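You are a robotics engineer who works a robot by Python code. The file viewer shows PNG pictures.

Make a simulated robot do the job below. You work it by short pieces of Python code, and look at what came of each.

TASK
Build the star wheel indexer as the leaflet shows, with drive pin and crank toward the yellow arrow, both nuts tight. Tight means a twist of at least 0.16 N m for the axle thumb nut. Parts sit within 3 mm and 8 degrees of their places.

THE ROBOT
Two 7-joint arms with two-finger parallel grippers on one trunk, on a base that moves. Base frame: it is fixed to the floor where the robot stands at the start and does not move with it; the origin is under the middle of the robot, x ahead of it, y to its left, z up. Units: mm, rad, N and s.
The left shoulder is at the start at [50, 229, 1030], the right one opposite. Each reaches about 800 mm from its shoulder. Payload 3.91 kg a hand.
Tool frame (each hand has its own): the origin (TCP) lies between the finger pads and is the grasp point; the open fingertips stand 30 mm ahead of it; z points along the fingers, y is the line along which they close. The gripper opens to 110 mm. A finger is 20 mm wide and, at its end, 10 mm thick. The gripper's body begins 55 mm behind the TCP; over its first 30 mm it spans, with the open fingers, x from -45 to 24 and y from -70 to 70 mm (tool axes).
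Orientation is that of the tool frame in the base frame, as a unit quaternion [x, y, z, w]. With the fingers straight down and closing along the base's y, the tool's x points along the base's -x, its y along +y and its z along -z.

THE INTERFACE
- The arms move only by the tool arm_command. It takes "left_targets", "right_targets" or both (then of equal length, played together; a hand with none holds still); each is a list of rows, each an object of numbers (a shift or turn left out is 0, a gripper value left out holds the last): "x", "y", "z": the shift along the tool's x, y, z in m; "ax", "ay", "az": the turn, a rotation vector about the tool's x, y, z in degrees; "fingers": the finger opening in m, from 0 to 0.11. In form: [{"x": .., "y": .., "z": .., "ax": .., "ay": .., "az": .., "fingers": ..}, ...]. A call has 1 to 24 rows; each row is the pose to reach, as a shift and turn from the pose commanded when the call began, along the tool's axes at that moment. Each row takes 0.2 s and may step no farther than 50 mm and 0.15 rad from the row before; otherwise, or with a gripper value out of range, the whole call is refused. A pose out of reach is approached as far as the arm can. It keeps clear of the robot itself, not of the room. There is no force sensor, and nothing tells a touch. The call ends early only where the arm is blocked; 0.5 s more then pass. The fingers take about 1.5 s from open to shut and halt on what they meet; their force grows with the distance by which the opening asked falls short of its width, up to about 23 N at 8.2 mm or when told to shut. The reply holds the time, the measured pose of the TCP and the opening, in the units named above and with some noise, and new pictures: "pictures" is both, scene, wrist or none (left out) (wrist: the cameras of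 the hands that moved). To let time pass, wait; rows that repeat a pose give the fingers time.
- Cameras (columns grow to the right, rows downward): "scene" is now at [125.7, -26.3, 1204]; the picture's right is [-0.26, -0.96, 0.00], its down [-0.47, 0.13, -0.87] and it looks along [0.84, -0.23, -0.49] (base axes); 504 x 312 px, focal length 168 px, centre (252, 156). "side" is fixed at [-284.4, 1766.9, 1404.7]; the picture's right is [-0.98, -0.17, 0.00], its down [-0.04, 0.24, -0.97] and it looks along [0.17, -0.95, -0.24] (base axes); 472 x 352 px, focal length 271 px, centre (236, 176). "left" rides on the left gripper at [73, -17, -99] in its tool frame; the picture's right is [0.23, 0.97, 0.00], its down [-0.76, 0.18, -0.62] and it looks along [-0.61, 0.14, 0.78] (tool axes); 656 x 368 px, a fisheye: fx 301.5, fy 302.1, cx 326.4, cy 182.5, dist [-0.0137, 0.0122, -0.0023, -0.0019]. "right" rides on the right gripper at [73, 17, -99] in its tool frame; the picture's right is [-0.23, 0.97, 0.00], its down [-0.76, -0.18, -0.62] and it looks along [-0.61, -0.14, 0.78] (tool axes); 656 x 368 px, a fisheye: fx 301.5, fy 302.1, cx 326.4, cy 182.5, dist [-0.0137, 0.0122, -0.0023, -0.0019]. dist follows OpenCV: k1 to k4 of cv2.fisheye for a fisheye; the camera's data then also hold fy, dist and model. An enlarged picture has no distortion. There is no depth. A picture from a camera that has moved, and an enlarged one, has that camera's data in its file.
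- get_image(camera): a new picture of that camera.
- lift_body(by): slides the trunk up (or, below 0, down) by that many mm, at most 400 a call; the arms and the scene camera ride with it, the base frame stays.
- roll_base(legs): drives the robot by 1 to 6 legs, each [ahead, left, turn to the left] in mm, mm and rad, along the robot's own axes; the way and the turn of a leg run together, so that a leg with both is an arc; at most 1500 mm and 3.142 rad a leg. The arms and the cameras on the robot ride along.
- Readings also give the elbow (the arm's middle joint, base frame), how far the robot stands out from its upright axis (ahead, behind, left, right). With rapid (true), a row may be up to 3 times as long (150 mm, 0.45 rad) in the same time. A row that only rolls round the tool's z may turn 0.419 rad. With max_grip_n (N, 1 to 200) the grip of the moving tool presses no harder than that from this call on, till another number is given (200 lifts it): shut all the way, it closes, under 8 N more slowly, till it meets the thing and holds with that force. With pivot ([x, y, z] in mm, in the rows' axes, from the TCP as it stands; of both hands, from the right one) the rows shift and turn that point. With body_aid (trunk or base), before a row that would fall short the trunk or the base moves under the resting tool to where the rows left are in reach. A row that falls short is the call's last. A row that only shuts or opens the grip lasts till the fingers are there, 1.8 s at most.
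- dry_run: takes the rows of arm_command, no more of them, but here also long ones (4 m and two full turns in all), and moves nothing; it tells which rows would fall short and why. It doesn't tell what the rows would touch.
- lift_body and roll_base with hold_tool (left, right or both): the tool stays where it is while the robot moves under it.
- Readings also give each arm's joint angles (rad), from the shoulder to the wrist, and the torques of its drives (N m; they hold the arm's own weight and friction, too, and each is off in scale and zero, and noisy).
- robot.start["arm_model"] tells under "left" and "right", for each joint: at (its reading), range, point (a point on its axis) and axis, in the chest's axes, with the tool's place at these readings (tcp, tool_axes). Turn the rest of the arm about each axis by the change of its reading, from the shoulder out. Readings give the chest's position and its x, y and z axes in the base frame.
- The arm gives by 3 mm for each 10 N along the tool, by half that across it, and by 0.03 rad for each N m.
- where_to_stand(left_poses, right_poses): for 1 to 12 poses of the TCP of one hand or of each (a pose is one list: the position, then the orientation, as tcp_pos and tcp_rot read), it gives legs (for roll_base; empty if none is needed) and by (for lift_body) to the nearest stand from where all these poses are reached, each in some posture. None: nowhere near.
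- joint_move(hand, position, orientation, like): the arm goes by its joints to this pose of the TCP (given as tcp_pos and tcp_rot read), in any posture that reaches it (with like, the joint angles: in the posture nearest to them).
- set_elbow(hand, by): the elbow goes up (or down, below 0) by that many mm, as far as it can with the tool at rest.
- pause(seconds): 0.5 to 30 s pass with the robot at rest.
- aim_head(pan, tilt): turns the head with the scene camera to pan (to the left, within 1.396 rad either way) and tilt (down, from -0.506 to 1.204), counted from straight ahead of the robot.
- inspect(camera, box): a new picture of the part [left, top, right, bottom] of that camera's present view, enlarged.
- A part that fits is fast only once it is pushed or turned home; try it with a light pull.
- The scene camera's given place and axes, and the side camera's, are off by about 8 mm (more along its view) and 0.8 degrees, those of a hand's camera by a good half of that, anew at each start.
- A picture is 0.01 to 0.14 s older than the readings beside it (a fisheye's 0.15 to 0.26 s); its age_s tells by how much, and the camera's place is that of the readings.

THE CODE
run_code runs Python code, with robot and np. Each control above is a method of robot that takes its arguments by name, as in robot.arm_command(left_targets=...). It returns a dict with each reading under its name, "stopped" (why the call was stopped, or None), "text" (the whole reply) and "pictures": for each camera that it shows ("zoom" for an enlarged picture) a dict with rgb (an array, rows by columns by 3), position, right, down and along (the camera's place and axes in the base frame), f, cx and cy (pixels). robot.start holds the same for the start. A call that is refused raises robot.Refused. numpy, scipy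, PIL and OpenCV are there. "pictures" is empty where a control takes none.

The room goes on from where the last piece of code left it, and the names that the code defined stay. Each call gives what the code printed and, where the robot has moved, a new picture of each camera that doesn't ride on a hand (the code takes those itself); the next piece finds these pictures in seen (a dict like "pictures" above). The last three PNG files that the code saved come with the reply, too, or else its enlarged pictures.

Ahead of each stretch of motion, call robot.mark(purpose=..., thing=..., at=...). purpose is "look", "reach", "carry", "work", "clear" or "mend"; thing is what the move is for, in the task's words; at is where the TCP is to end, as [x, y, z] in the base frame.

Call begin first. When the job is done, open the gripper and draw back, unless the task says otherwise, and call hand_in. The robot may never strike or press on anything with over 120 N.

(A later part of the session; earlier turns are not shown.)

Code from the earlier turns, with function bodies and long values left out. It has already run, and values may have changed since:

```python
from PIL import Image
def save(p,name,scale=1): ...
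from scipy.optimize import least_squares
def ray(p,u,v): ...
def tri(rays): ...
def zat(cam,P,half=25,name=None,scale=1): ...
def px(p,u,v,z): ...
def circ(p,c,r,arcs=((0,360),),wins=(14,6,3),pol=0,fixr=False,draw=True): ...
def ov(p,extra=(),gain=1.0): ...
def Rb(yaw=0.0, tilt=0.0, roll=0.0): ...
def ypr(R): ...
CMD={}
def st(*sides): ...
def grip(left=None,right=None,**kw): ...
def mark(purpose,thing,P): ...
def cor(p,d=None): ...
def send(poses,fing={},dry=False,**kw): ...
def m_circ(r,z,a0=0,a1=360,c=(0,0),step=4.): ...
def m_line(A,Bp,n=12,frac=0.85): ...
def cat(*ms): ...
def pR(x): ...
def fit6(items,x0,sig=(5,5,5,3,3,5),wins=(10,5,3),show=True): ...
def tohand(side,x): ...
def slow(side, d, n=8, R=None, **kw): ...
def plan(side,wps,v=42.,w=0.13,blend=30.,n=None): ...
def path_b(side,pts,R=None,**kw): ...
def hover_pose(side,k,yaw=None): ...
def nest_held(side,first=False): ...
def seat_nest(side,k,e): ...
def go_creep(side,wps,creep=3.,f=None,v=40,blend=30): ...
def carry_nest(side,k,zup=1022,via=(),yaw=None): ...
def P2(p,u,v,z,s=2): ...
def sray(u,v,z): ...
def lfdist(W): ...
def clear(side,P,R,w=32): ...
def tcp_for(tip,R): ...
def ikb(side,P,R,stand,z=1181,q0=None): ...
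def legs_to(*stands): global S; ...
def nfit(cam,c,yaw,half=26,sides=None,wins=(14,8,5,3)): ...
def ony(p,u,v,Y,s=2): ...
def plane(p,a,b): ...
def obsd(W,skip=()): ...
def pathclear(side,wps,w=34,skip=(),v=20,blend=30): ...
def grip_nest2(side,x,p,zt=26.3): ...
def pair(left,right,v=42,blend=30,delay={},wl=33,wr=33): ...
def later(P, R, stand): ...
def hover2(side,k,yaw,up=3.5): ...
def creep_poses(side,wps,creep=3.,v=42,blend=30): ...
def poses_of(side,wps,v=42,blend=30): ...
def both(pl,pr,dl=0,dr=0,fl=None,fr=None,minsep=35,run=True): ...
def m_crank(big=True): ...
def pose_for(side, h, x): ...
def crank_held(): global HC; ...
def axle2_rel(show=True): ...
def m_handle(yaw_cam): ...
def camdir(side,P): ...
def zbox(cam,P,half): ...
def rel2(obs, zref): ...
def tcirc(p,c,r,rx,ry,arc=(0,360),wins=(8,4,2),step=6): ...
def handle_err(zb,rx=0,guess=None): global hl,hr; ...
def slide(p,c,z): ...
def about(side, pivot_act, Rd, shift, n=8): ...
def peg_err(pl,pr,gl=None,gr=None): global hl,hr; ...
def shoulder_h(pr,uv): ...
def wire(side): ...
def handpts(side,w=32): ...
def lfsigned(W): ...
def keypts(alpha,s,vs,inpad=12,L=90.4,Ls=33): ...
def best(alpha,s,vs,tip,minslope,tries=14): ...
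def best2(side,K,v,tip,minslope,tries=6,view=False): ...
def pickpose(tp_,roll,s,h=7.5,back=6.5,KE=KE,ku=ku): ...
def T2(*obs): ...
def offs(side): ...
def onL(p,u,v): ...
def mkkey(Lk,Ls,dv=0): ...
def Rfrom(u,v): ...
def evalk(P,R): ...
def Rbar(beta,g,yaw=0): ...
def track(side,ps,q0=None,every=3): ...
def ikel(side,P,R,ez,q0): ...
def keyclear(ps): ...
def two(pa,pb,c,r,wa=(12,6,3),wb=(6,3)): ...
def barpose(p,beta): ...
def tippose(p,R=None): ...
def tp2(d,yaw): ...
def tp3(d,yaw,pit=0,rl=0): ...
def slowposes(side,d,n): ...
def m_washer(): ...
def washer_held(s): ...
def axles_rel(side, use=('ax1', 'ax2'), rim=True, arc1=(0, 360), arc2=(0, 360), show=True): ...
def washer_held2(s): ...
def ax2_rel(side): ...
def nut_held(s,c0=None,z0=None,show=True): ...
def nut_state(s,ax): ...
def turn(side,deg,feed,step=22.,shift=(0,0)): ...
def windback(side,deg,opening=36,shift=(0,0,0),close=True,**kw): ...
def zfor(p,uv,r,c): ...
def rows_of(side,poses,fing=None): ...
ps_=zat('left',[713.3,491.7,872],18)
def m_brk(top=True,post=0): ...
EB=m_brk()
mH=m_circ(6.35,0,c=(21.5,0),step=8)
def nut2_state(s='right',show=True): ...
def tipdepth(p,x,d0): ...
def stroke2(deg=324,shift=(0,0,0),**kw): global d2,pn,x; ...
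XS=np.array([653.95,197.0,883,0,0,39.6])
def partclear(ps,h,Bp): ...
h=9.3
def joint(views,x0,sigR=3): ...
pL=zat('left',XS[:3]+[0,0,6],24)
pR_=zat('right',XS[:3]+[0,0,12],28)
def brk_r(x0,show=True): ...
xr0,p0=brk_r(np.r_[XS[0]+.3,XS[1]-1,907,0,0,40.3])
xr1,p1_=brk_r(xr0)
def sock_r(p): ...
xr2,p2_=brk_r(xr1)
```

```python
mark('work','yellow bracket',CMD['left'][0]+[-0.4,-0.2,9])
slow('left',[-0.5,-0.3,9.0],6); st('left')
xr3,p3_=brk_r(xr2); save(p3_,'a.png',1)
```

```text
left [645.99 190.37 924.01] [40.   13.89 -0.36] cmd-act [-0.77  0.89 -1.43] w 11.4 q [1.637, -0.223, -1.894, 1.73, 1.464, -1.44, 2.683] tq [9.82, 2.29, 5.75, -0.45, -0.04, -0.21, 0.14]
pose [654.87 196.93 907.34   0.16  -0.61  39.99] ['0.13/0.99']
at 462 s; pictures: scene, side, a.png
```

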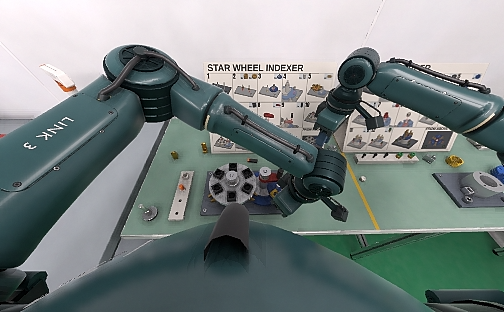

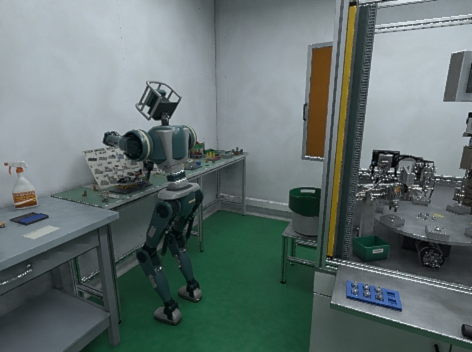

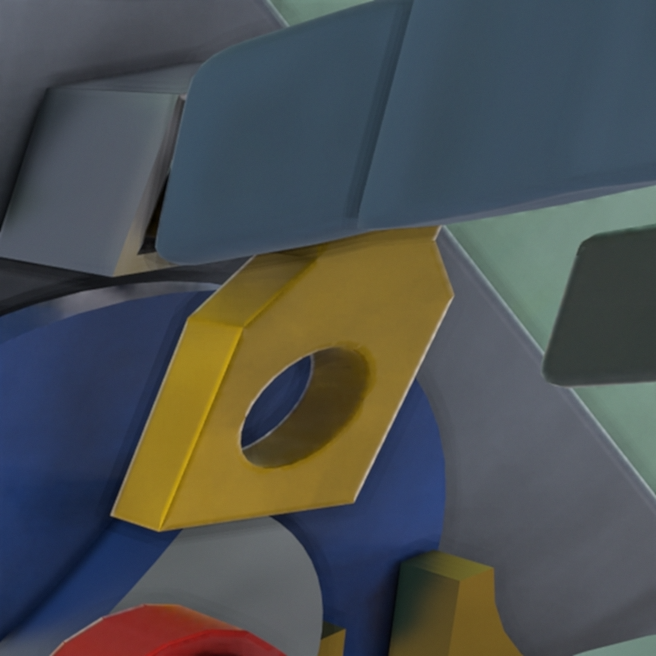

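```python
mark('work','yellow bracket',CMD['left'][0]+[0.2,0,-3])
path_b('left',[(0,0,-1.5),(0.2,0,-4),(0.5,0.2,-7),(0.7,0.3,-9.7),(0.7,0.3,-10.5),(0.7,0.3,-10.5),(0.6,0.2,-8.5),(0.3,0,-5.5),(0.2,0,-3.8),(0.2,0,-3.3)]); st('left')
xr3,p3_=brk_r(xr2); save(p3_,'a.png',1)
pS=zat('scene',[713.3,491.7,872],20); save(pS,'b.png',2)
```

```text
left [644.6  190.29 921.89] [39.97 14.04 -0.45] cmd-act [ 0.82  0.97 -2.61] w 11.4 q [1.637, -0.23, -1.909, 1.724, 1.461, -1.426, 2.684] tq [8.9, 1.07, 4.93, -0.69, 0.15, 0.01, 0.18]
pose [654.68 196.92 905.32   0.35  -0.59  39.92] ['0.16/1.00']
at 464 s; pictures: scene, side, a.png, b.png
```

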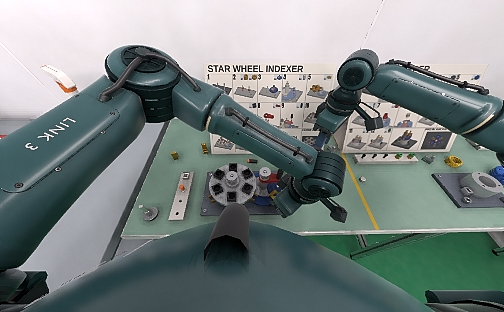

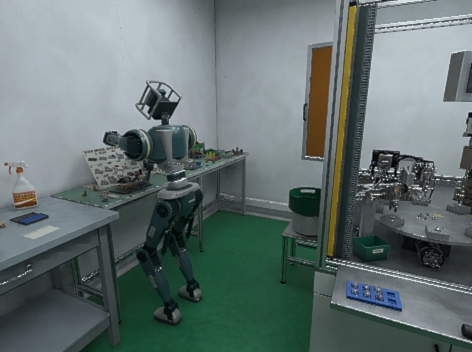

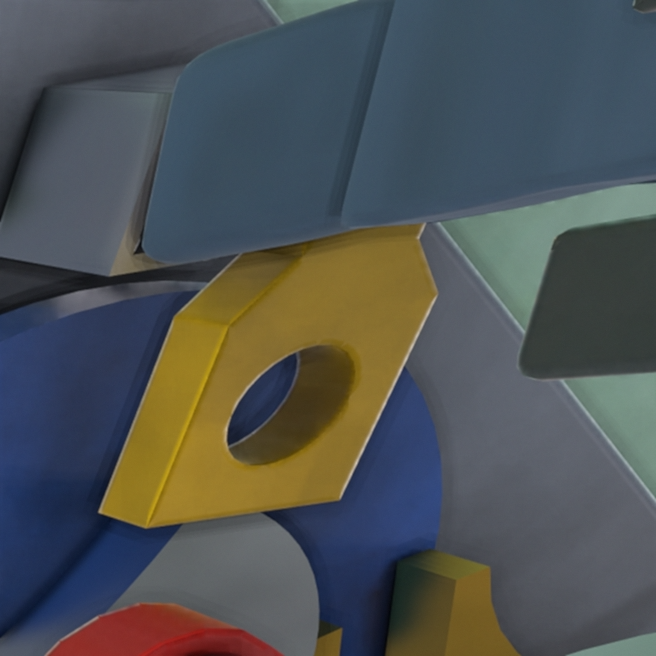

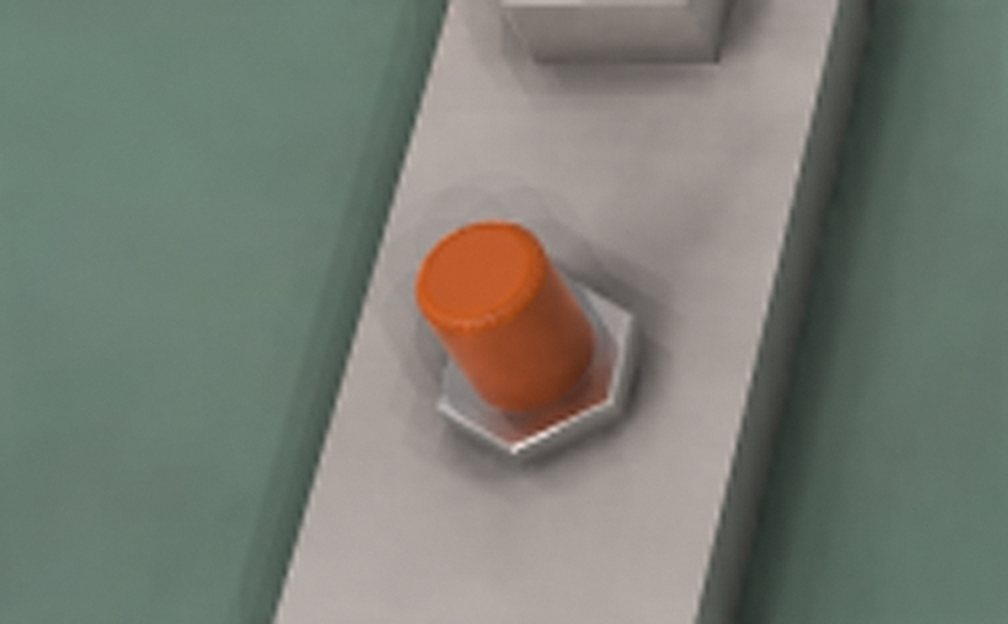

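```python
V=[(366,91),(473,209),(212,154),(177,315)]
print([px(ps_,u,v,862) for u,v in V])
print([px(pS,u/2,v/2,862) for u,v in ((513,452),(438,406),(612,402),(633,317))])
print('top',tri([ray(cor(ps_),329,380),ray(cor(pS),480/2,272/2)]),'flange',tri([ray(cor(ps_),366,91),ray(cor(pS),513/2,452/2)]))
SN=np.array([713.3,492.0,881.]); RS=Rb(25,12); FS=SN+[1.1,0.5,-11]; TS=FS-30*RS[:,2]
Pl,Rl=CMD['left']
wl=[(Pl+[-2,-2,66],Rl),([660,300,1000],Rb(34,12)),(TS+[-3,-15,80],RS),(TS+[0,0,20],RS)]
pathclear('left',wl,24); pl=poses_of('left',wl,v=40); both(pl,[CMD['right']],run=False)
```

```text
[array([702.95, 492.27, 862.  ]), array([707.76, 500.7 , 862.  ]), array([708.14, 483.97, 862.  ]), array([717.62, 483.98, 862.  ])]
[array([703.58, 491.86, 862.  ]), array([708.59, 500.33, 862.  ]), array([708.83, 483.53, 862.  ]), array([718.08, 483.59, 862.  ])]
top (array([713.18, 492.11, 879.56]), [0.4379460690546136, 0.43794606905465056]) flange (array([703.26, 492.06, 862.01]), [0.37217370916707315, 0.37217370916710946])
leaflet 148.8 wall 326.1 obst (8.2, 'disc') lowest 887.8
rows 15 hand-hand 77
at 464 s; pictures: scene, side
```

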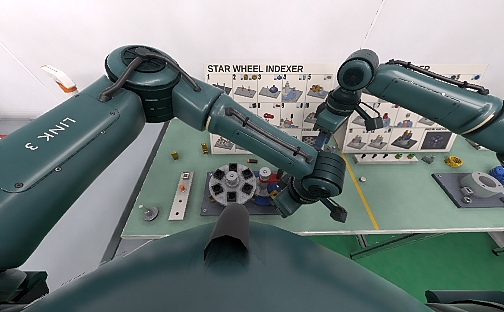

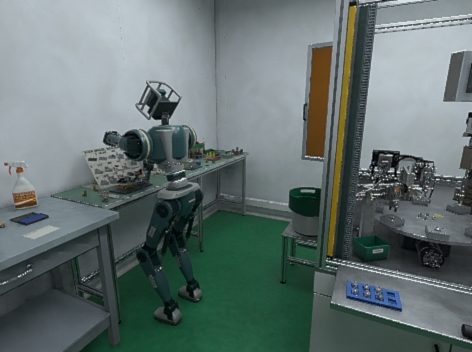

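```python
SN=np.array([713.1,492.1,879.7]); FS=SN+[1.0,0.45,-10.5]; TS=FS-30*RS[:,2]
wl=[(Pl+[-2,-2,66],Rl),([660,300,1002],Rb(34,12)),(TS+[-3,-15,80],RS),(TS+[0,0,18],RS)]
pl=poses_of('left',wl,v=40)
mark('clear','yellow bracket',wl[0][0]); grip(left=24)
mark('reach','orange sensor',TS); send({'left':pl}); st('left')
pL=zat('left',SN-[0,0,8],20); save(pL,'a.png',1)
xr4,p4_=brk_r(xr3); pBs=zat('scene',[664,205,900],26); save(pBs,'b.png',2); save(p4_,'c.png',1)
```

```text
left [708.91 489.79 918.37] [24.78 11.93  0.13] cmd-act [-0.46  0.13 -1.83] w 24.2 q [1.677, 0.874, -2.07, 2.271, 1.14, -1.279, 1.936] tq [8.58, 1.08, 4.68, 0.13, -0.04, -0.03, 0.12]
pose [656.25 197.88 906.09  -1.32   1.54  40.43] ['0.12/0.87']
at 468 s; pictures: scene, side, a.png, b.png, c.png
```

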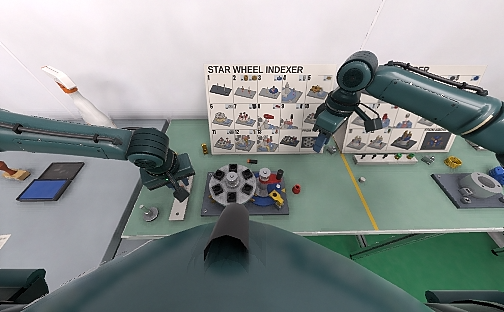

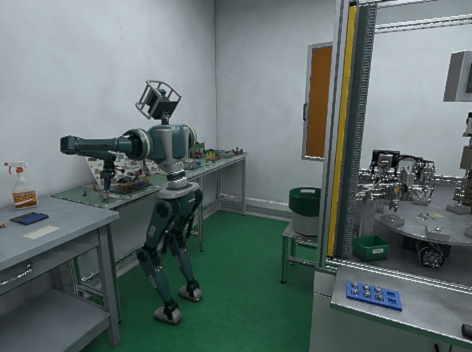

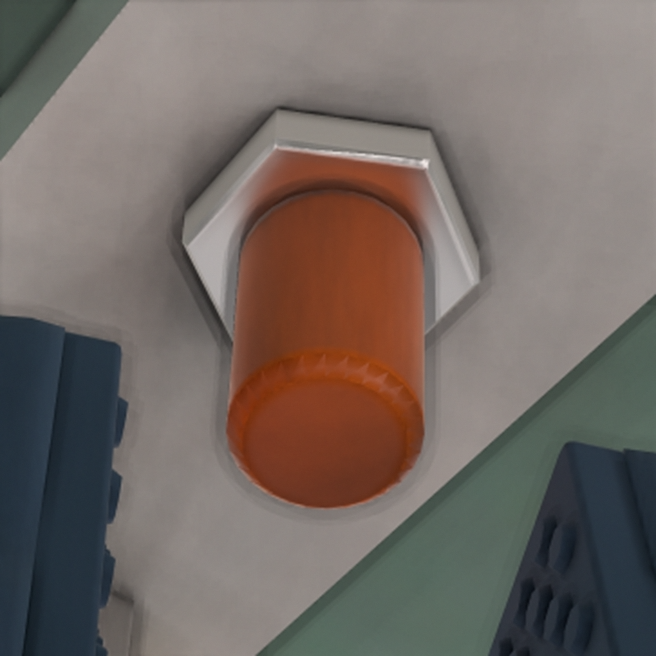

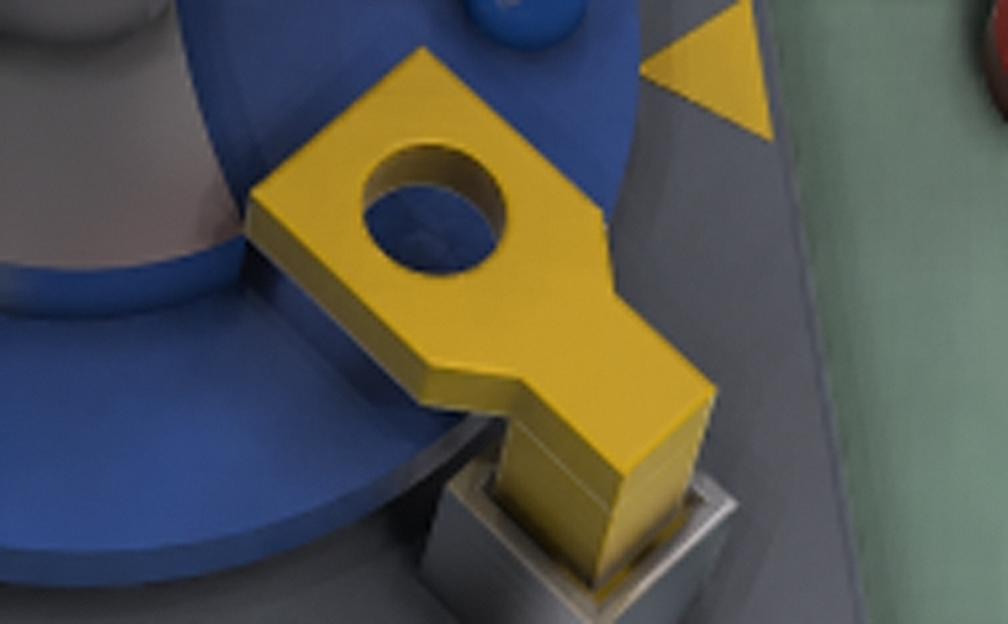

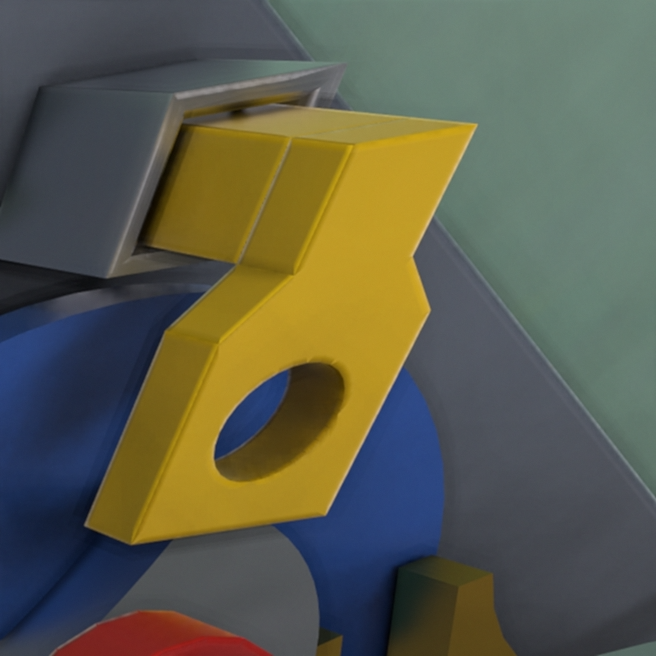

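```python
print([px(pL,u,v,862) for u,v in ((185,245),(277,146),(428,162),(478,283))],[px(pL,u,v,859) for u,v in ((277,108),(429,128))])
a=camdir('left',np.r_[SN,0,0,0]); print(a)
hx=lambda z,k,R_=9.7: m_line([R_*np.cos(np.radians(60*k)),R_*np.sin(np.radians(60*k)),z],[R_*np.cos(np.radians(60*k+60)),R_*np.sin(np.radians(60*k+60)),z])
pL['ov']=[]
mSn=cat(hx(-20.7,2),hx(-20.7,3),hx(-20.7,4),m_circ(6,-17.7,a-60,a+60,step=6),m_circ(5.5,-0.1,a+120,a+240,step=6))
xsn=fit6([(pL,mSn)],np.r_[SN,0,0,0],sig=(3,3,1.5,.3,.3,3),wins=(16,8,4,2)); print(tohand('left',xsn)[0],'want',(SN-TS)@RS)
Image.fromarray(ov(pL)).save('a.png')
pBs['ov']=[]; p4_['ov']=[]
xk=fit6([(pBs,cat(*EB,mH))],xr4-[1,1,0,0,0,0],sig=(2,2,.7,1,1,1),wins=(12,6,3,2)); xk2=fit6([(p4_,cat(*EB,mH))],xr4,sig=(2,2,.7,1,1,1),wins=(12,6,3,2))
for q in (xk,xk2): print('hole',q[:3]+pR(q)@[21.5,0,0])
```

```text
[array([718.74, 484.7 , 862.  ]), array([709.08, 484.8 , 862.  ]), array([703.9 , 492.95, 862.  ]), array([708.71, 501.54, 862.  ])] [array([708.49, 484.19, 859.  ]), array([703.44, 492.65, 859.  ])]
-142.60995334039507
pose [711.58 491.41 883.3   -0.     0.01   0.25] ['0.17/0.91']
[ 4.21  0.27 34.96] want [-1.11  0.01 19.5 ]
pose [652.62 198.35 909.72   0.59   1.57  40.74] ['0.13/1.00']
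pose [657.06 195.42 908.41  -0.61   1.79  40.3 ] ['0.35/0.88']
hole [668.9  212.38 909.42]
hole [673.45 209.32 907.75]
at 468 s; pictures: a.png
```

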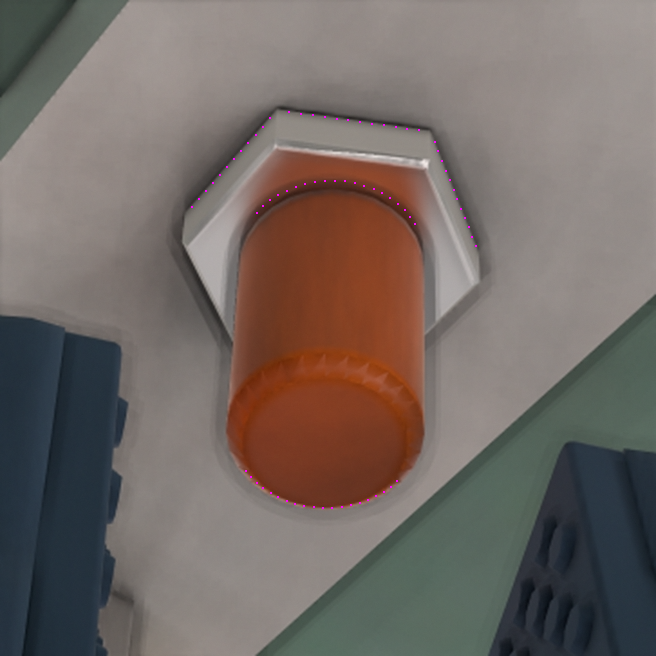

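```python
SN=np.array([713.4,492.8,879.7]); TS=SN+[1.0,0.45,-10.5]-30*RS[:,2]
slow('left',TS+[-0.2,0.2,-1.0]-CMD['left'][0],7); st('left')
pL=zat('left',SN-[0,0,8],20); save(pL,'a.png',1)
mSn=cat(hx(-20.7,2),hx(-20.7,3),hx(-20.7,4),m_circ(5.5,-0.1,a+120,a+240,step=6))
xsn=fit6([(pL,mSn)],np.r_[SN,0,0,0],sig=(3,3,.02,.1,.1,3),wins=(16,8,4,2)); HS=tohand('left',xsn); print(HS[0],'want',(SN-TS)@RS)
```

```text
left [707.71 489.93 899.24] [24.8  11.87  0.04] cmd-act [ 0.84  0.88 -1.7 ] w 24.2 q [1.66, 0.859, -2.114, 2.251, 1.096, -1.241, 1.957] tq [8.54, 1.44, 4.53, 0.59, -0.11, -0.1, 0.15]
pose [713.18 491.98 879.7   -0.     0.     0.3 ] ['0.03/0.50']
[-1.68 -0.45 20.32] want [-1.11  0.01 19.5 ]
at 470 s; pictures: scene, side, a.png
```

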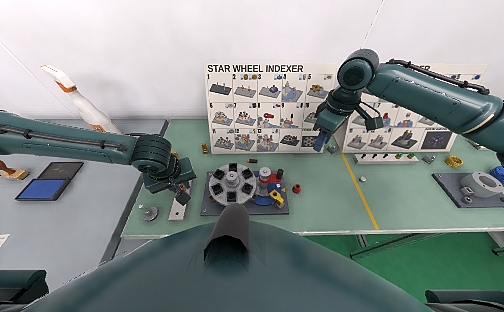

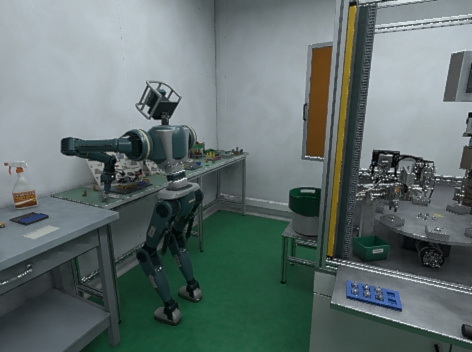

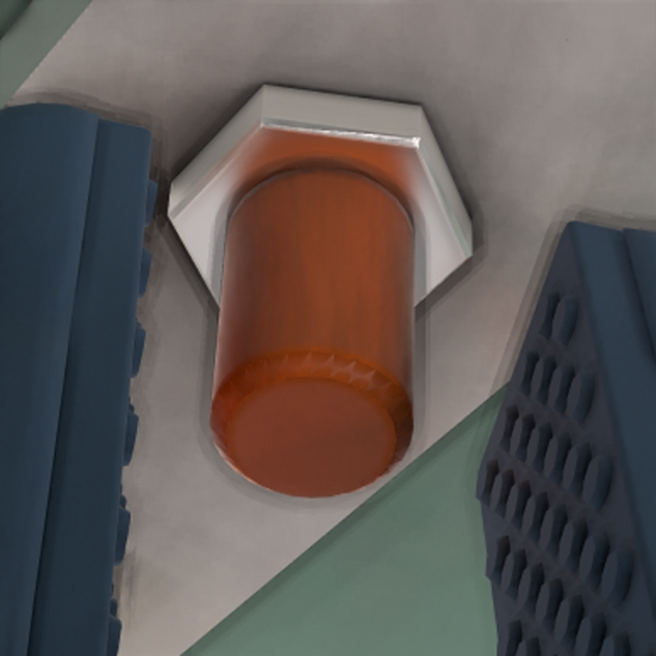

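```python
grip(left=0); st('left')
HS=(np.array([HS[0][0],-0.1,HS[0][2]]),HS[1]); HOLE=np.array([671.4,211.3,905.0])
Th,Rh=pose_for('left',HS,np.r_[HOLE+[0,0,29.3+5.5],0,0,-25]); print(Th,ypr(Rh))
Pl,Rl=CMD['left']
first=[(Pl+[0,0,d],Rl) for d in (1.5,6,14)]
sv=CMD['left']; CMD['left']=first[-1]
wl=[(Pl+[0,0,70],Rl),([668,390,1005],Rb(14,12)),(Th+[-4,8,50],Rh),(Th,Rh)]
pathclear('left',wl,12); pl=poses_of('left',wl,v=38)
Sp=np.array([(r*np.cos(t),r*np.sin(t),z_) for t in np.arange(0,6.28,.8) for r,z_ in ((6,-29.3),(9.7,-20.7))]); print(partclear(plan('left',wl,10,0.05,30,plan('left',wl,10,0.05,30)),HS,Sp))
CMD['left']=sv; pl=first+pl
mark('carry','orange sensor',Th); both(pl,[CMD['right']]); st('left')
pL=zat('left',HOLE+[0,0,12],24); pR_=zat('right',HOLE+[0,0,10],24); save(pL,'a.png',1); save(pR_,'b.png',1); pS=zat('scene',HOLE+[0,0,8],24,'c.png',2)
```

```text
left [707.74 489.9  899.25] [24.81 11.88  0.01] cmd-act [ 0.8   0.91 -1.71] w 10.6 q [1.66, 0.859, -2.114, 2.251, 1.096, -1.241, 1.957] tq [8.32, 1.41, 4.52, 0.64, -0.1, -0.12, 0.18]
[665.57 211.44 959.34] [-0.5  11.87  0.04]
leaflet 153.3 wall 326.3 obst (11.8, 'ax2') lowest 886.9
(np.float64(12.1), 'crank')
rows 18 hand-hand 89
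left [665.45 210.85 961.25] [-0.29 11.96 -0.07] cmd-act [ 0.13  0.59 -1.91] w 10.6 q [1.707, -0.042, -1.845, 1.892, 1.415, -1.339, 1.972] tq [9.72, 1.81, 5.58, -1.27, -0.13, -0.08, 0.16]
at 474 s; pictures: scene, side, a.png, b.png, c.png
```

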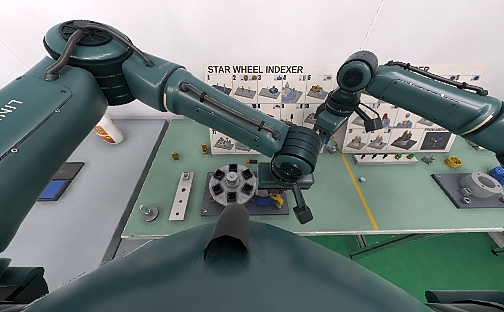

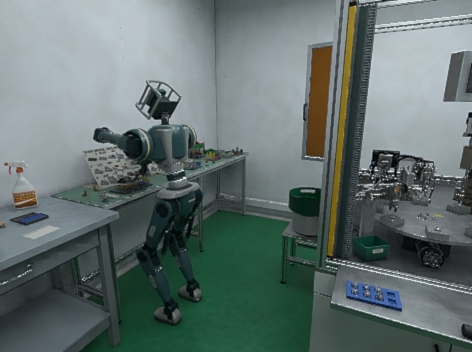

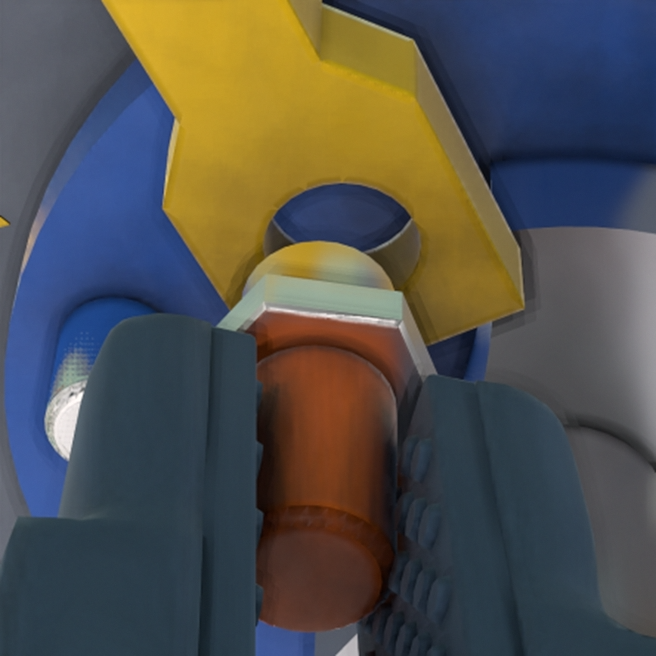

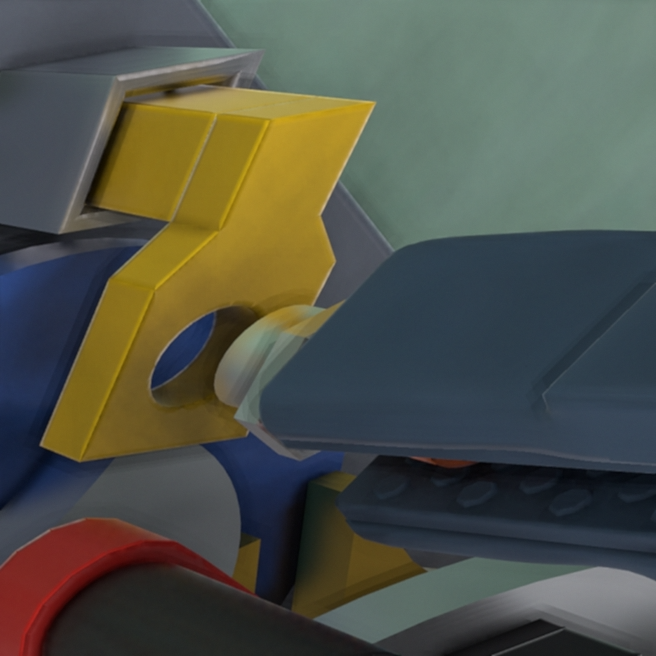

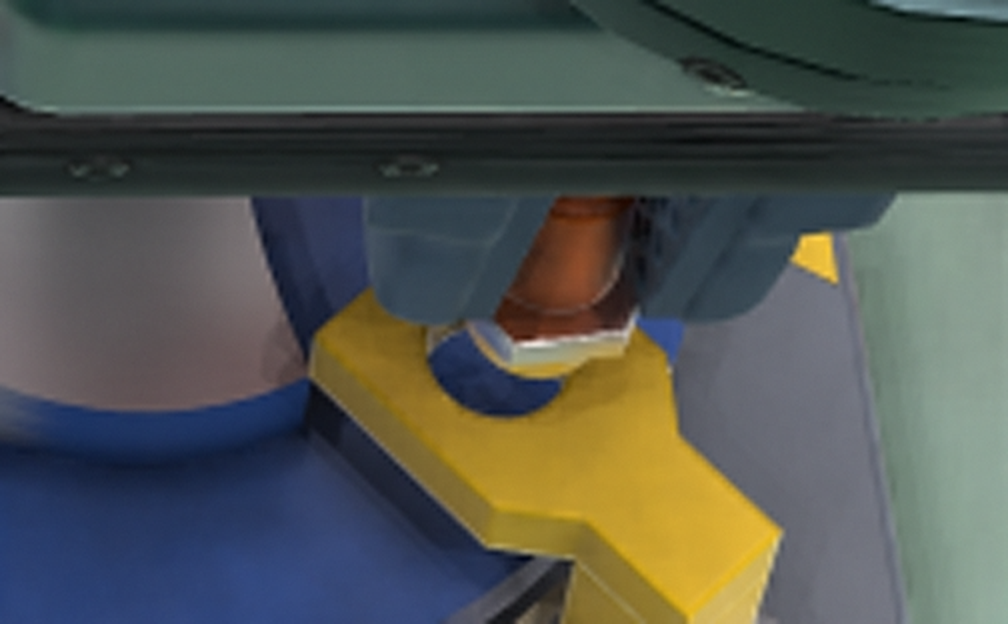

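```python
def cfit(p,pts,z,r=None,c0=HOLE):
    Q=np.array([px(p,u,v,z) for u,v in pts])[:,:2]
    s=least_squares(lambda c: np.linalg.norm(Q-c[:2],axis=1)-(r or c[2]),[c0[0],c0[1]]+([] if r else [6.]))
    return np.r_[s.x[:2],z],(r or s.x[2])
hl=cfit(pL,[(264,243),(275,210),(300,191),(342,183),(385,196),(412,218),(422,250),(415,275)],905); hr=cfit(pR_,[(150,380),(160,355),(185,325),(215,308),(235,305),(160,405),(185,408)],905)
bl=cfit(pL,[(246,287),(262,259),(290,244),(320,241),(355,249),(382,267),(395,288)],912); br=cfit(pR_,[(215,375),(222,355),(240,333),(265,315),(290,306),(220,398)],912)
print(hl,hr,bl,br)
def sens(pL,pR_,hl,hr,bl,br,zb,w=(6,3,2)):
    aL=camdir('left',np.r_[HOLE,0,0,0]); aR=camdir('right',np.r_[HOLE,0,0,0]); out=[]
    for p,h_,b_,a in ((pL,hl,bl,aL),(pR_,hr,br,aR)):
        p['ov']=[]; oh=circ(p,h_,6.35,arcs=((a-95,a+95),),wins=w,fixr=True); ob=circ(p,np.r_[b_[:2],zb],5.9,arcs=((a-65,a+65),),wins=w,fixr=True)
        cam=np.array(cor(p)['position']); d=ob['c']-cam; out.append((cam-oh['c'],d/np.linalg.norm(d))); print(p['cam'],oh['c'],oh['inl'],ob['c'],ob['inl'])
    X,e=tri(out); print('barrel - hole',X,e); Image.fromarray(ov(pL)).save('a.png'); Image.fromarray(ov(pR_)).save('b.png'); return X
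X=sens(pL,pR_,hl[0],hr[0],bl[0],br[0],912)
```

```text
(array([671.17, 212.5 , 905.  ]), np.float64(6.434812058986986)) (array([672.48, 211.96, 905.  ]), np.float64(6.4562658153941985)) (array([671.67, 211.01, 912.  ]), np.float64(6.096382621822363)) (array([670.49, 212.14, 912.  ]), np.float64(5.792769837411811))
left [671.12 212.56 905.  ] 1.0 [671.51 210.96 912.  ] 1.0
right [672.49 212.3  905.  ] 0.96875 [670.45 212.49 912.  ] 1.0
barrel - hole [-1.23 -1.94  9.23] [0.0006866116980225517, 0.0006866116980327632]
at 474 s; pictures: a.png, b.png
```

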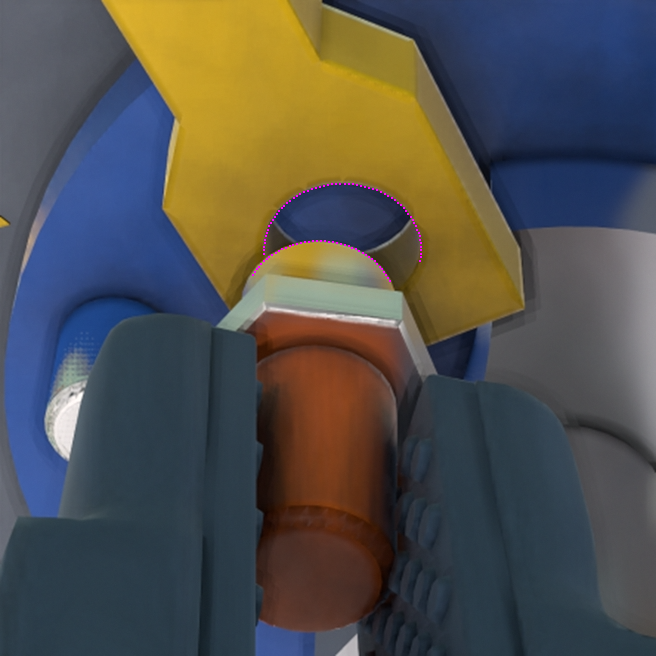

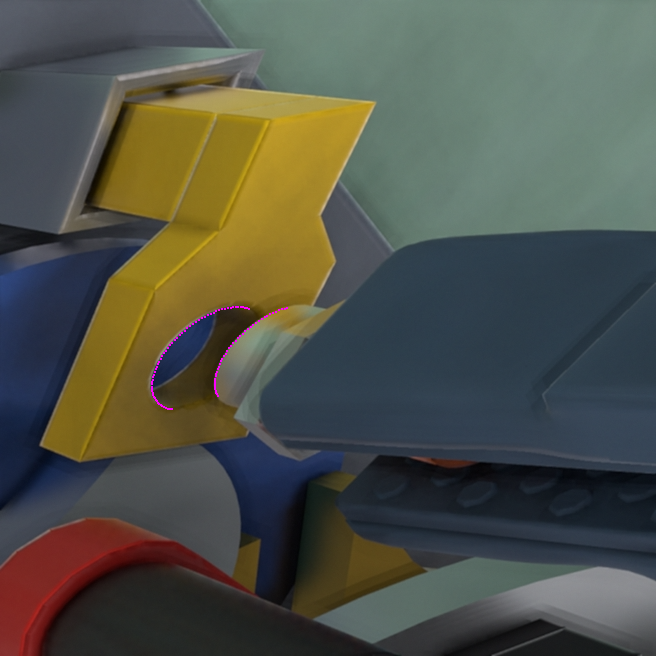

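```python
slow('left',[1.2,1.8,-6.8],6); st('left')
pL=zat('left',HOLE+[0,0,9],22); pR_=zat('right',HOLE+[0,0,8],22)
hl0=np.array([671.12,212.56,905.]); hr0=np.array([672.49,212.3,905.])
X=sens(pL,pR_,hl0,hr0,hl0+[0,0,2.5],hr0+[0,0,2.5],907.5,w=(14,8,4,2))
```

```text
left [665.27 213.37 953.41] [-0.33 11.82 -0.01] cmd-act [ 1.5  -0.13 -0.87] w 10.6 q [1.695, -0.038, -1.861, 1.895, 1.396, -1.33, 1.977] tq [9.86, 2.55, 5.38, -0.59, -0.18, -0.01, 0.18]
left [671.11 213.62 905.  ] 0.75 [671.69 212.69 907.5 ] 0.4318181818181818
right [672.49 212.43 905.  ] 0.875 [672.08 212.65 907.5 ] 1.0
barrel - hole [-0.09 -0.97  3.58] [0.15893522773216123, 0.15893522773214397]
at 476 s; pictures: scene, side, a.png, b.png
```

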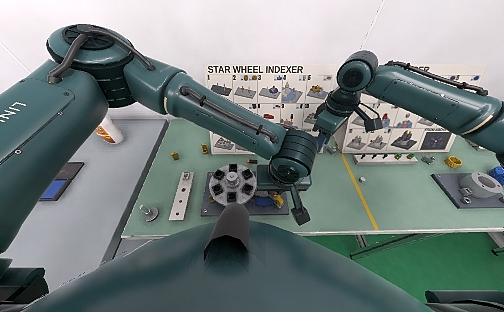

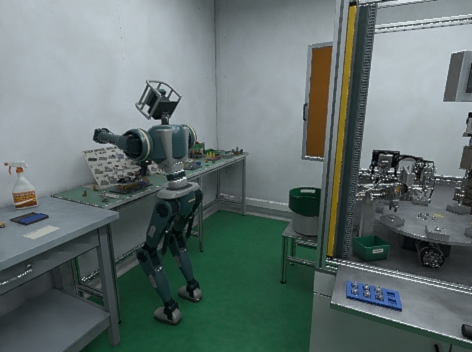

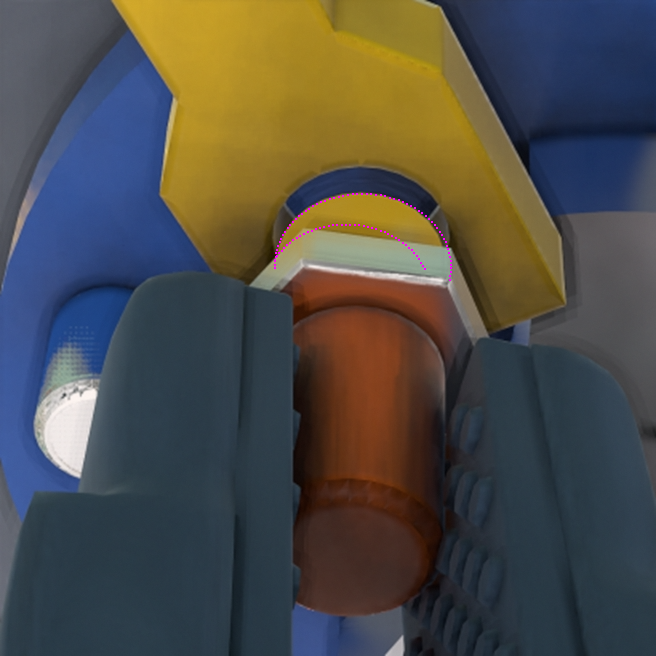

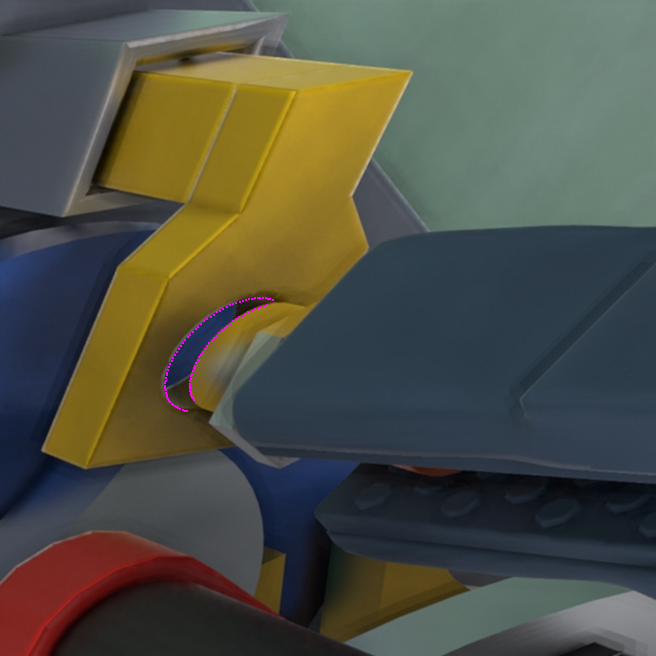

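```python
hl=cfit(pL,[(273,245),(285,200),(315,175),(360,166),(405,177),(438,205),(450,240)],905,6.35); bl=cfit(pL,[(280,240),(297,215),(325,199),(362,193),(400,200),(428,218),(442,240)],907.5,5.9)
X=sens(pL,pR_,hl[0],np.array([672.49,212.3,905.]),bl[0],np.array([672.08,212.65,907.5]),907.5,w=(4,3,2))
```

```text
left [669.06 213.01 905.  ] 0.953125 [668.96 213.05 907.5 ] 1.0
right [672.49 212.43 905.  ] 0.875 [672.08 212.65 907.5 ] 1.0
barrel - hole [-0.31 -0.02  2.77] [0.01321143980503484, 0.013211439805014007]
at 476 s; pictures: a.png, b.png
```

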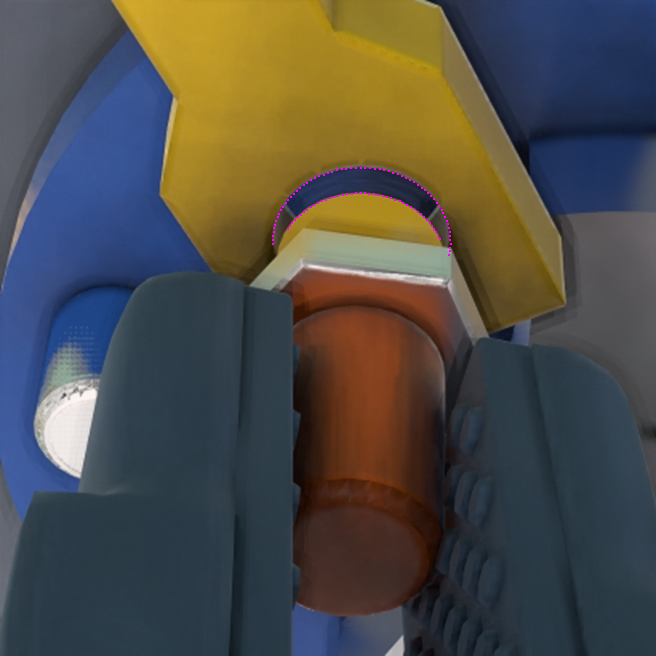

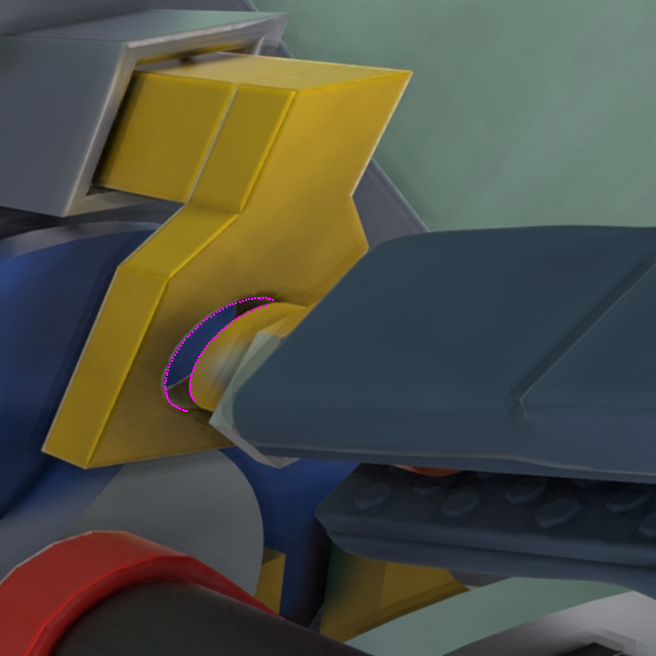

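```python
mark('carry','orange sensor',CMD['left'][0]+[0.2,0,-10.5])
slow('left',[0.2,0,-6],6); st('left')
pL=zat('left',HOLE+[0,0,6],22); pR_=zat('right',HOLE+[0,0,6],22); save(pL,'a.png',1); save(pR_,'b.png',1)
```

```text
left [667.43 213.02 947.45] [-0.47 11.82 -0.09] cmd-act [-0.45  0.22 -0.91] w 10.6 q [1.682, -0.04, -1.871, 1.888, 1.384, -1.321, 1.976] tq [9.94, 3.1, 5.27, -1.07, -0.17, -0.14, 0.11]
at 477 s; pictures: scene, side, a.png, b.png
```

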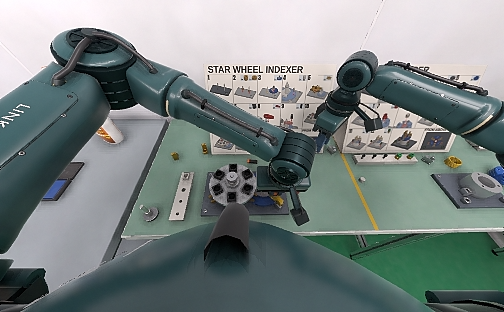

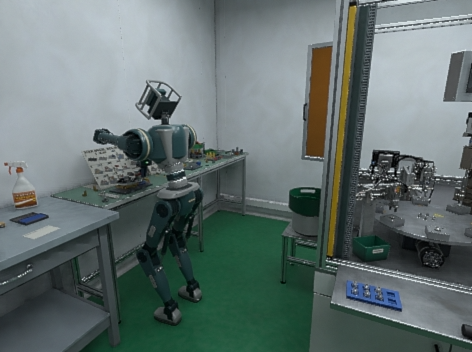

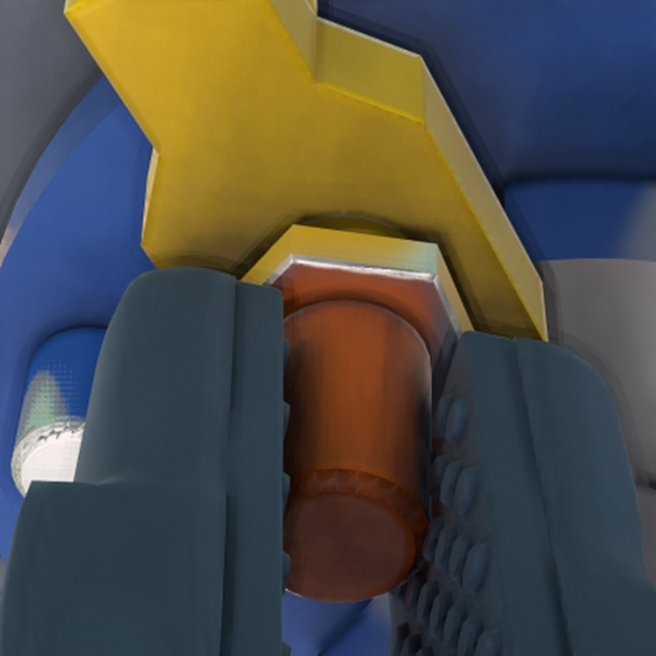

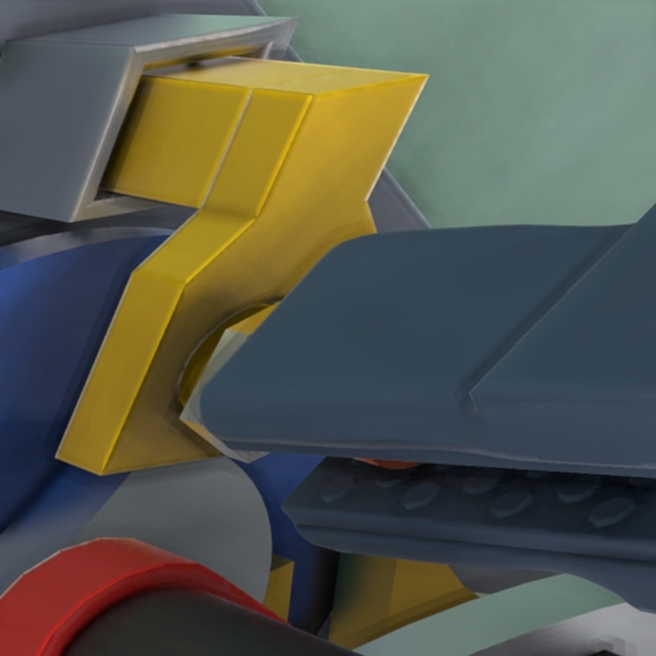

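```python
slow('left',[0,0,-7.5],7); st('left')
pL=zat('left',HOLE+[0,0,6],22); pR_=zat('right',HOLE+[0,0,6],22); save(pL,'a.png',1); save(pR_,'b.png',1)
```

```text
left [666.17 212.42 943.74] [-0.28 11.97 -0.17] cmd-act [ 0.8   0.82 -4.7 ] w 10.6 q [1.674, -0.044, -1.88, 1.883, 1.372, -1.318, 1.981] tq [7.11, 0.77, 2.6, -0.59, 0.07, 0.35, 0.17]
at 479 s; pictures: scene, side, a.png, b.png
```

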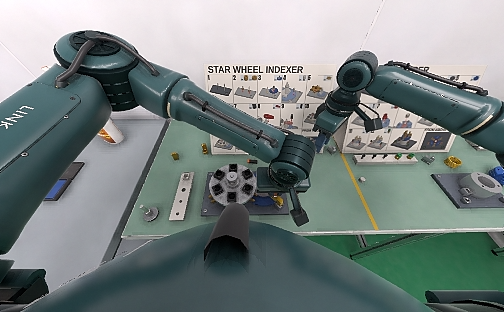

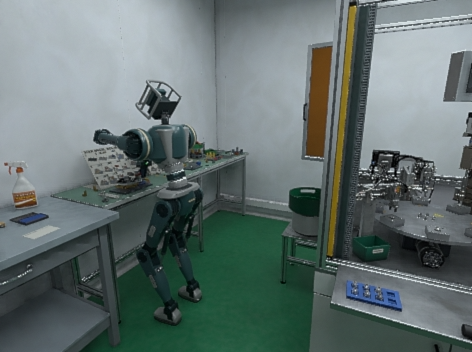

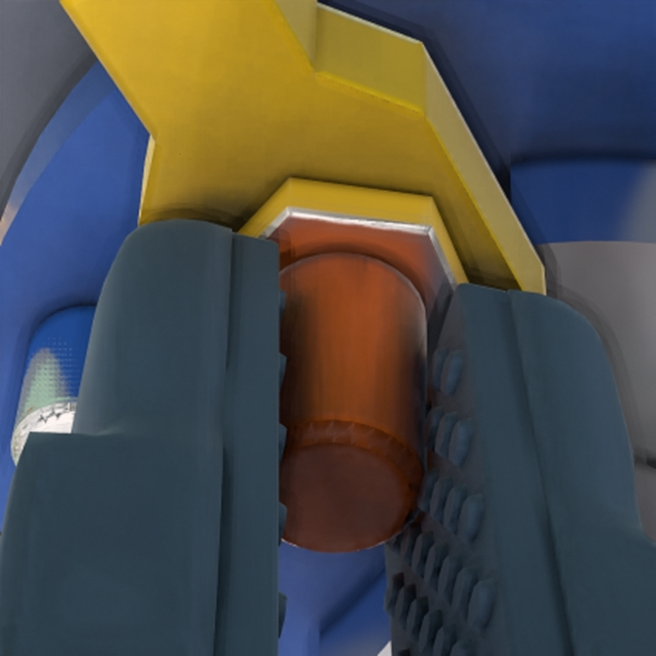

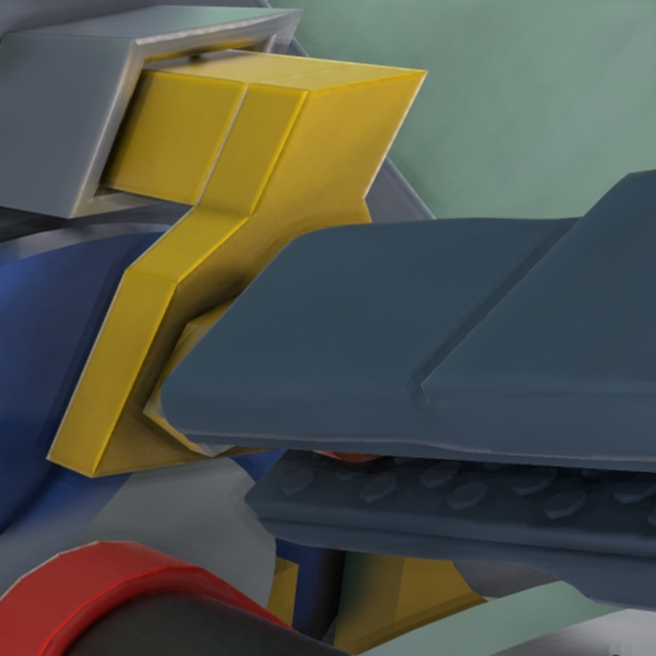

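```python
mark('work','orange sensor',CMD['left'][0]+[0,0,5.5])
path_b('left',[(0,0,-1.5),(0,0,-2.5),(0,0,-2.5),(0,0,-0.5),(-0.1,-0.1,2.5),(-0.2,-0.2,4.7),(-0.2,-0.2,5.5)]); st('left')
pL=zat('left',HOLE+[0,0,6],22); pR_=zat('right',HOLE+[0,0,6],22); save(pL,'a.png',1); save(pR_,'b.png',1)
```

```text
left [665.87 211.6  945.81] [-0.34 11.83 -0.05] cmd-act [ 0.9   1.44 -1.26] w 10.6 q [1.676, -0.044, -1.873, 1.887, 1.377, -1.325, 1.981] tq [10.5, 2.65, 5.81, -0.36, -0.05, -0.13, 0.14]
at 480 s; pictures: scene, side, a.png, b.png
```

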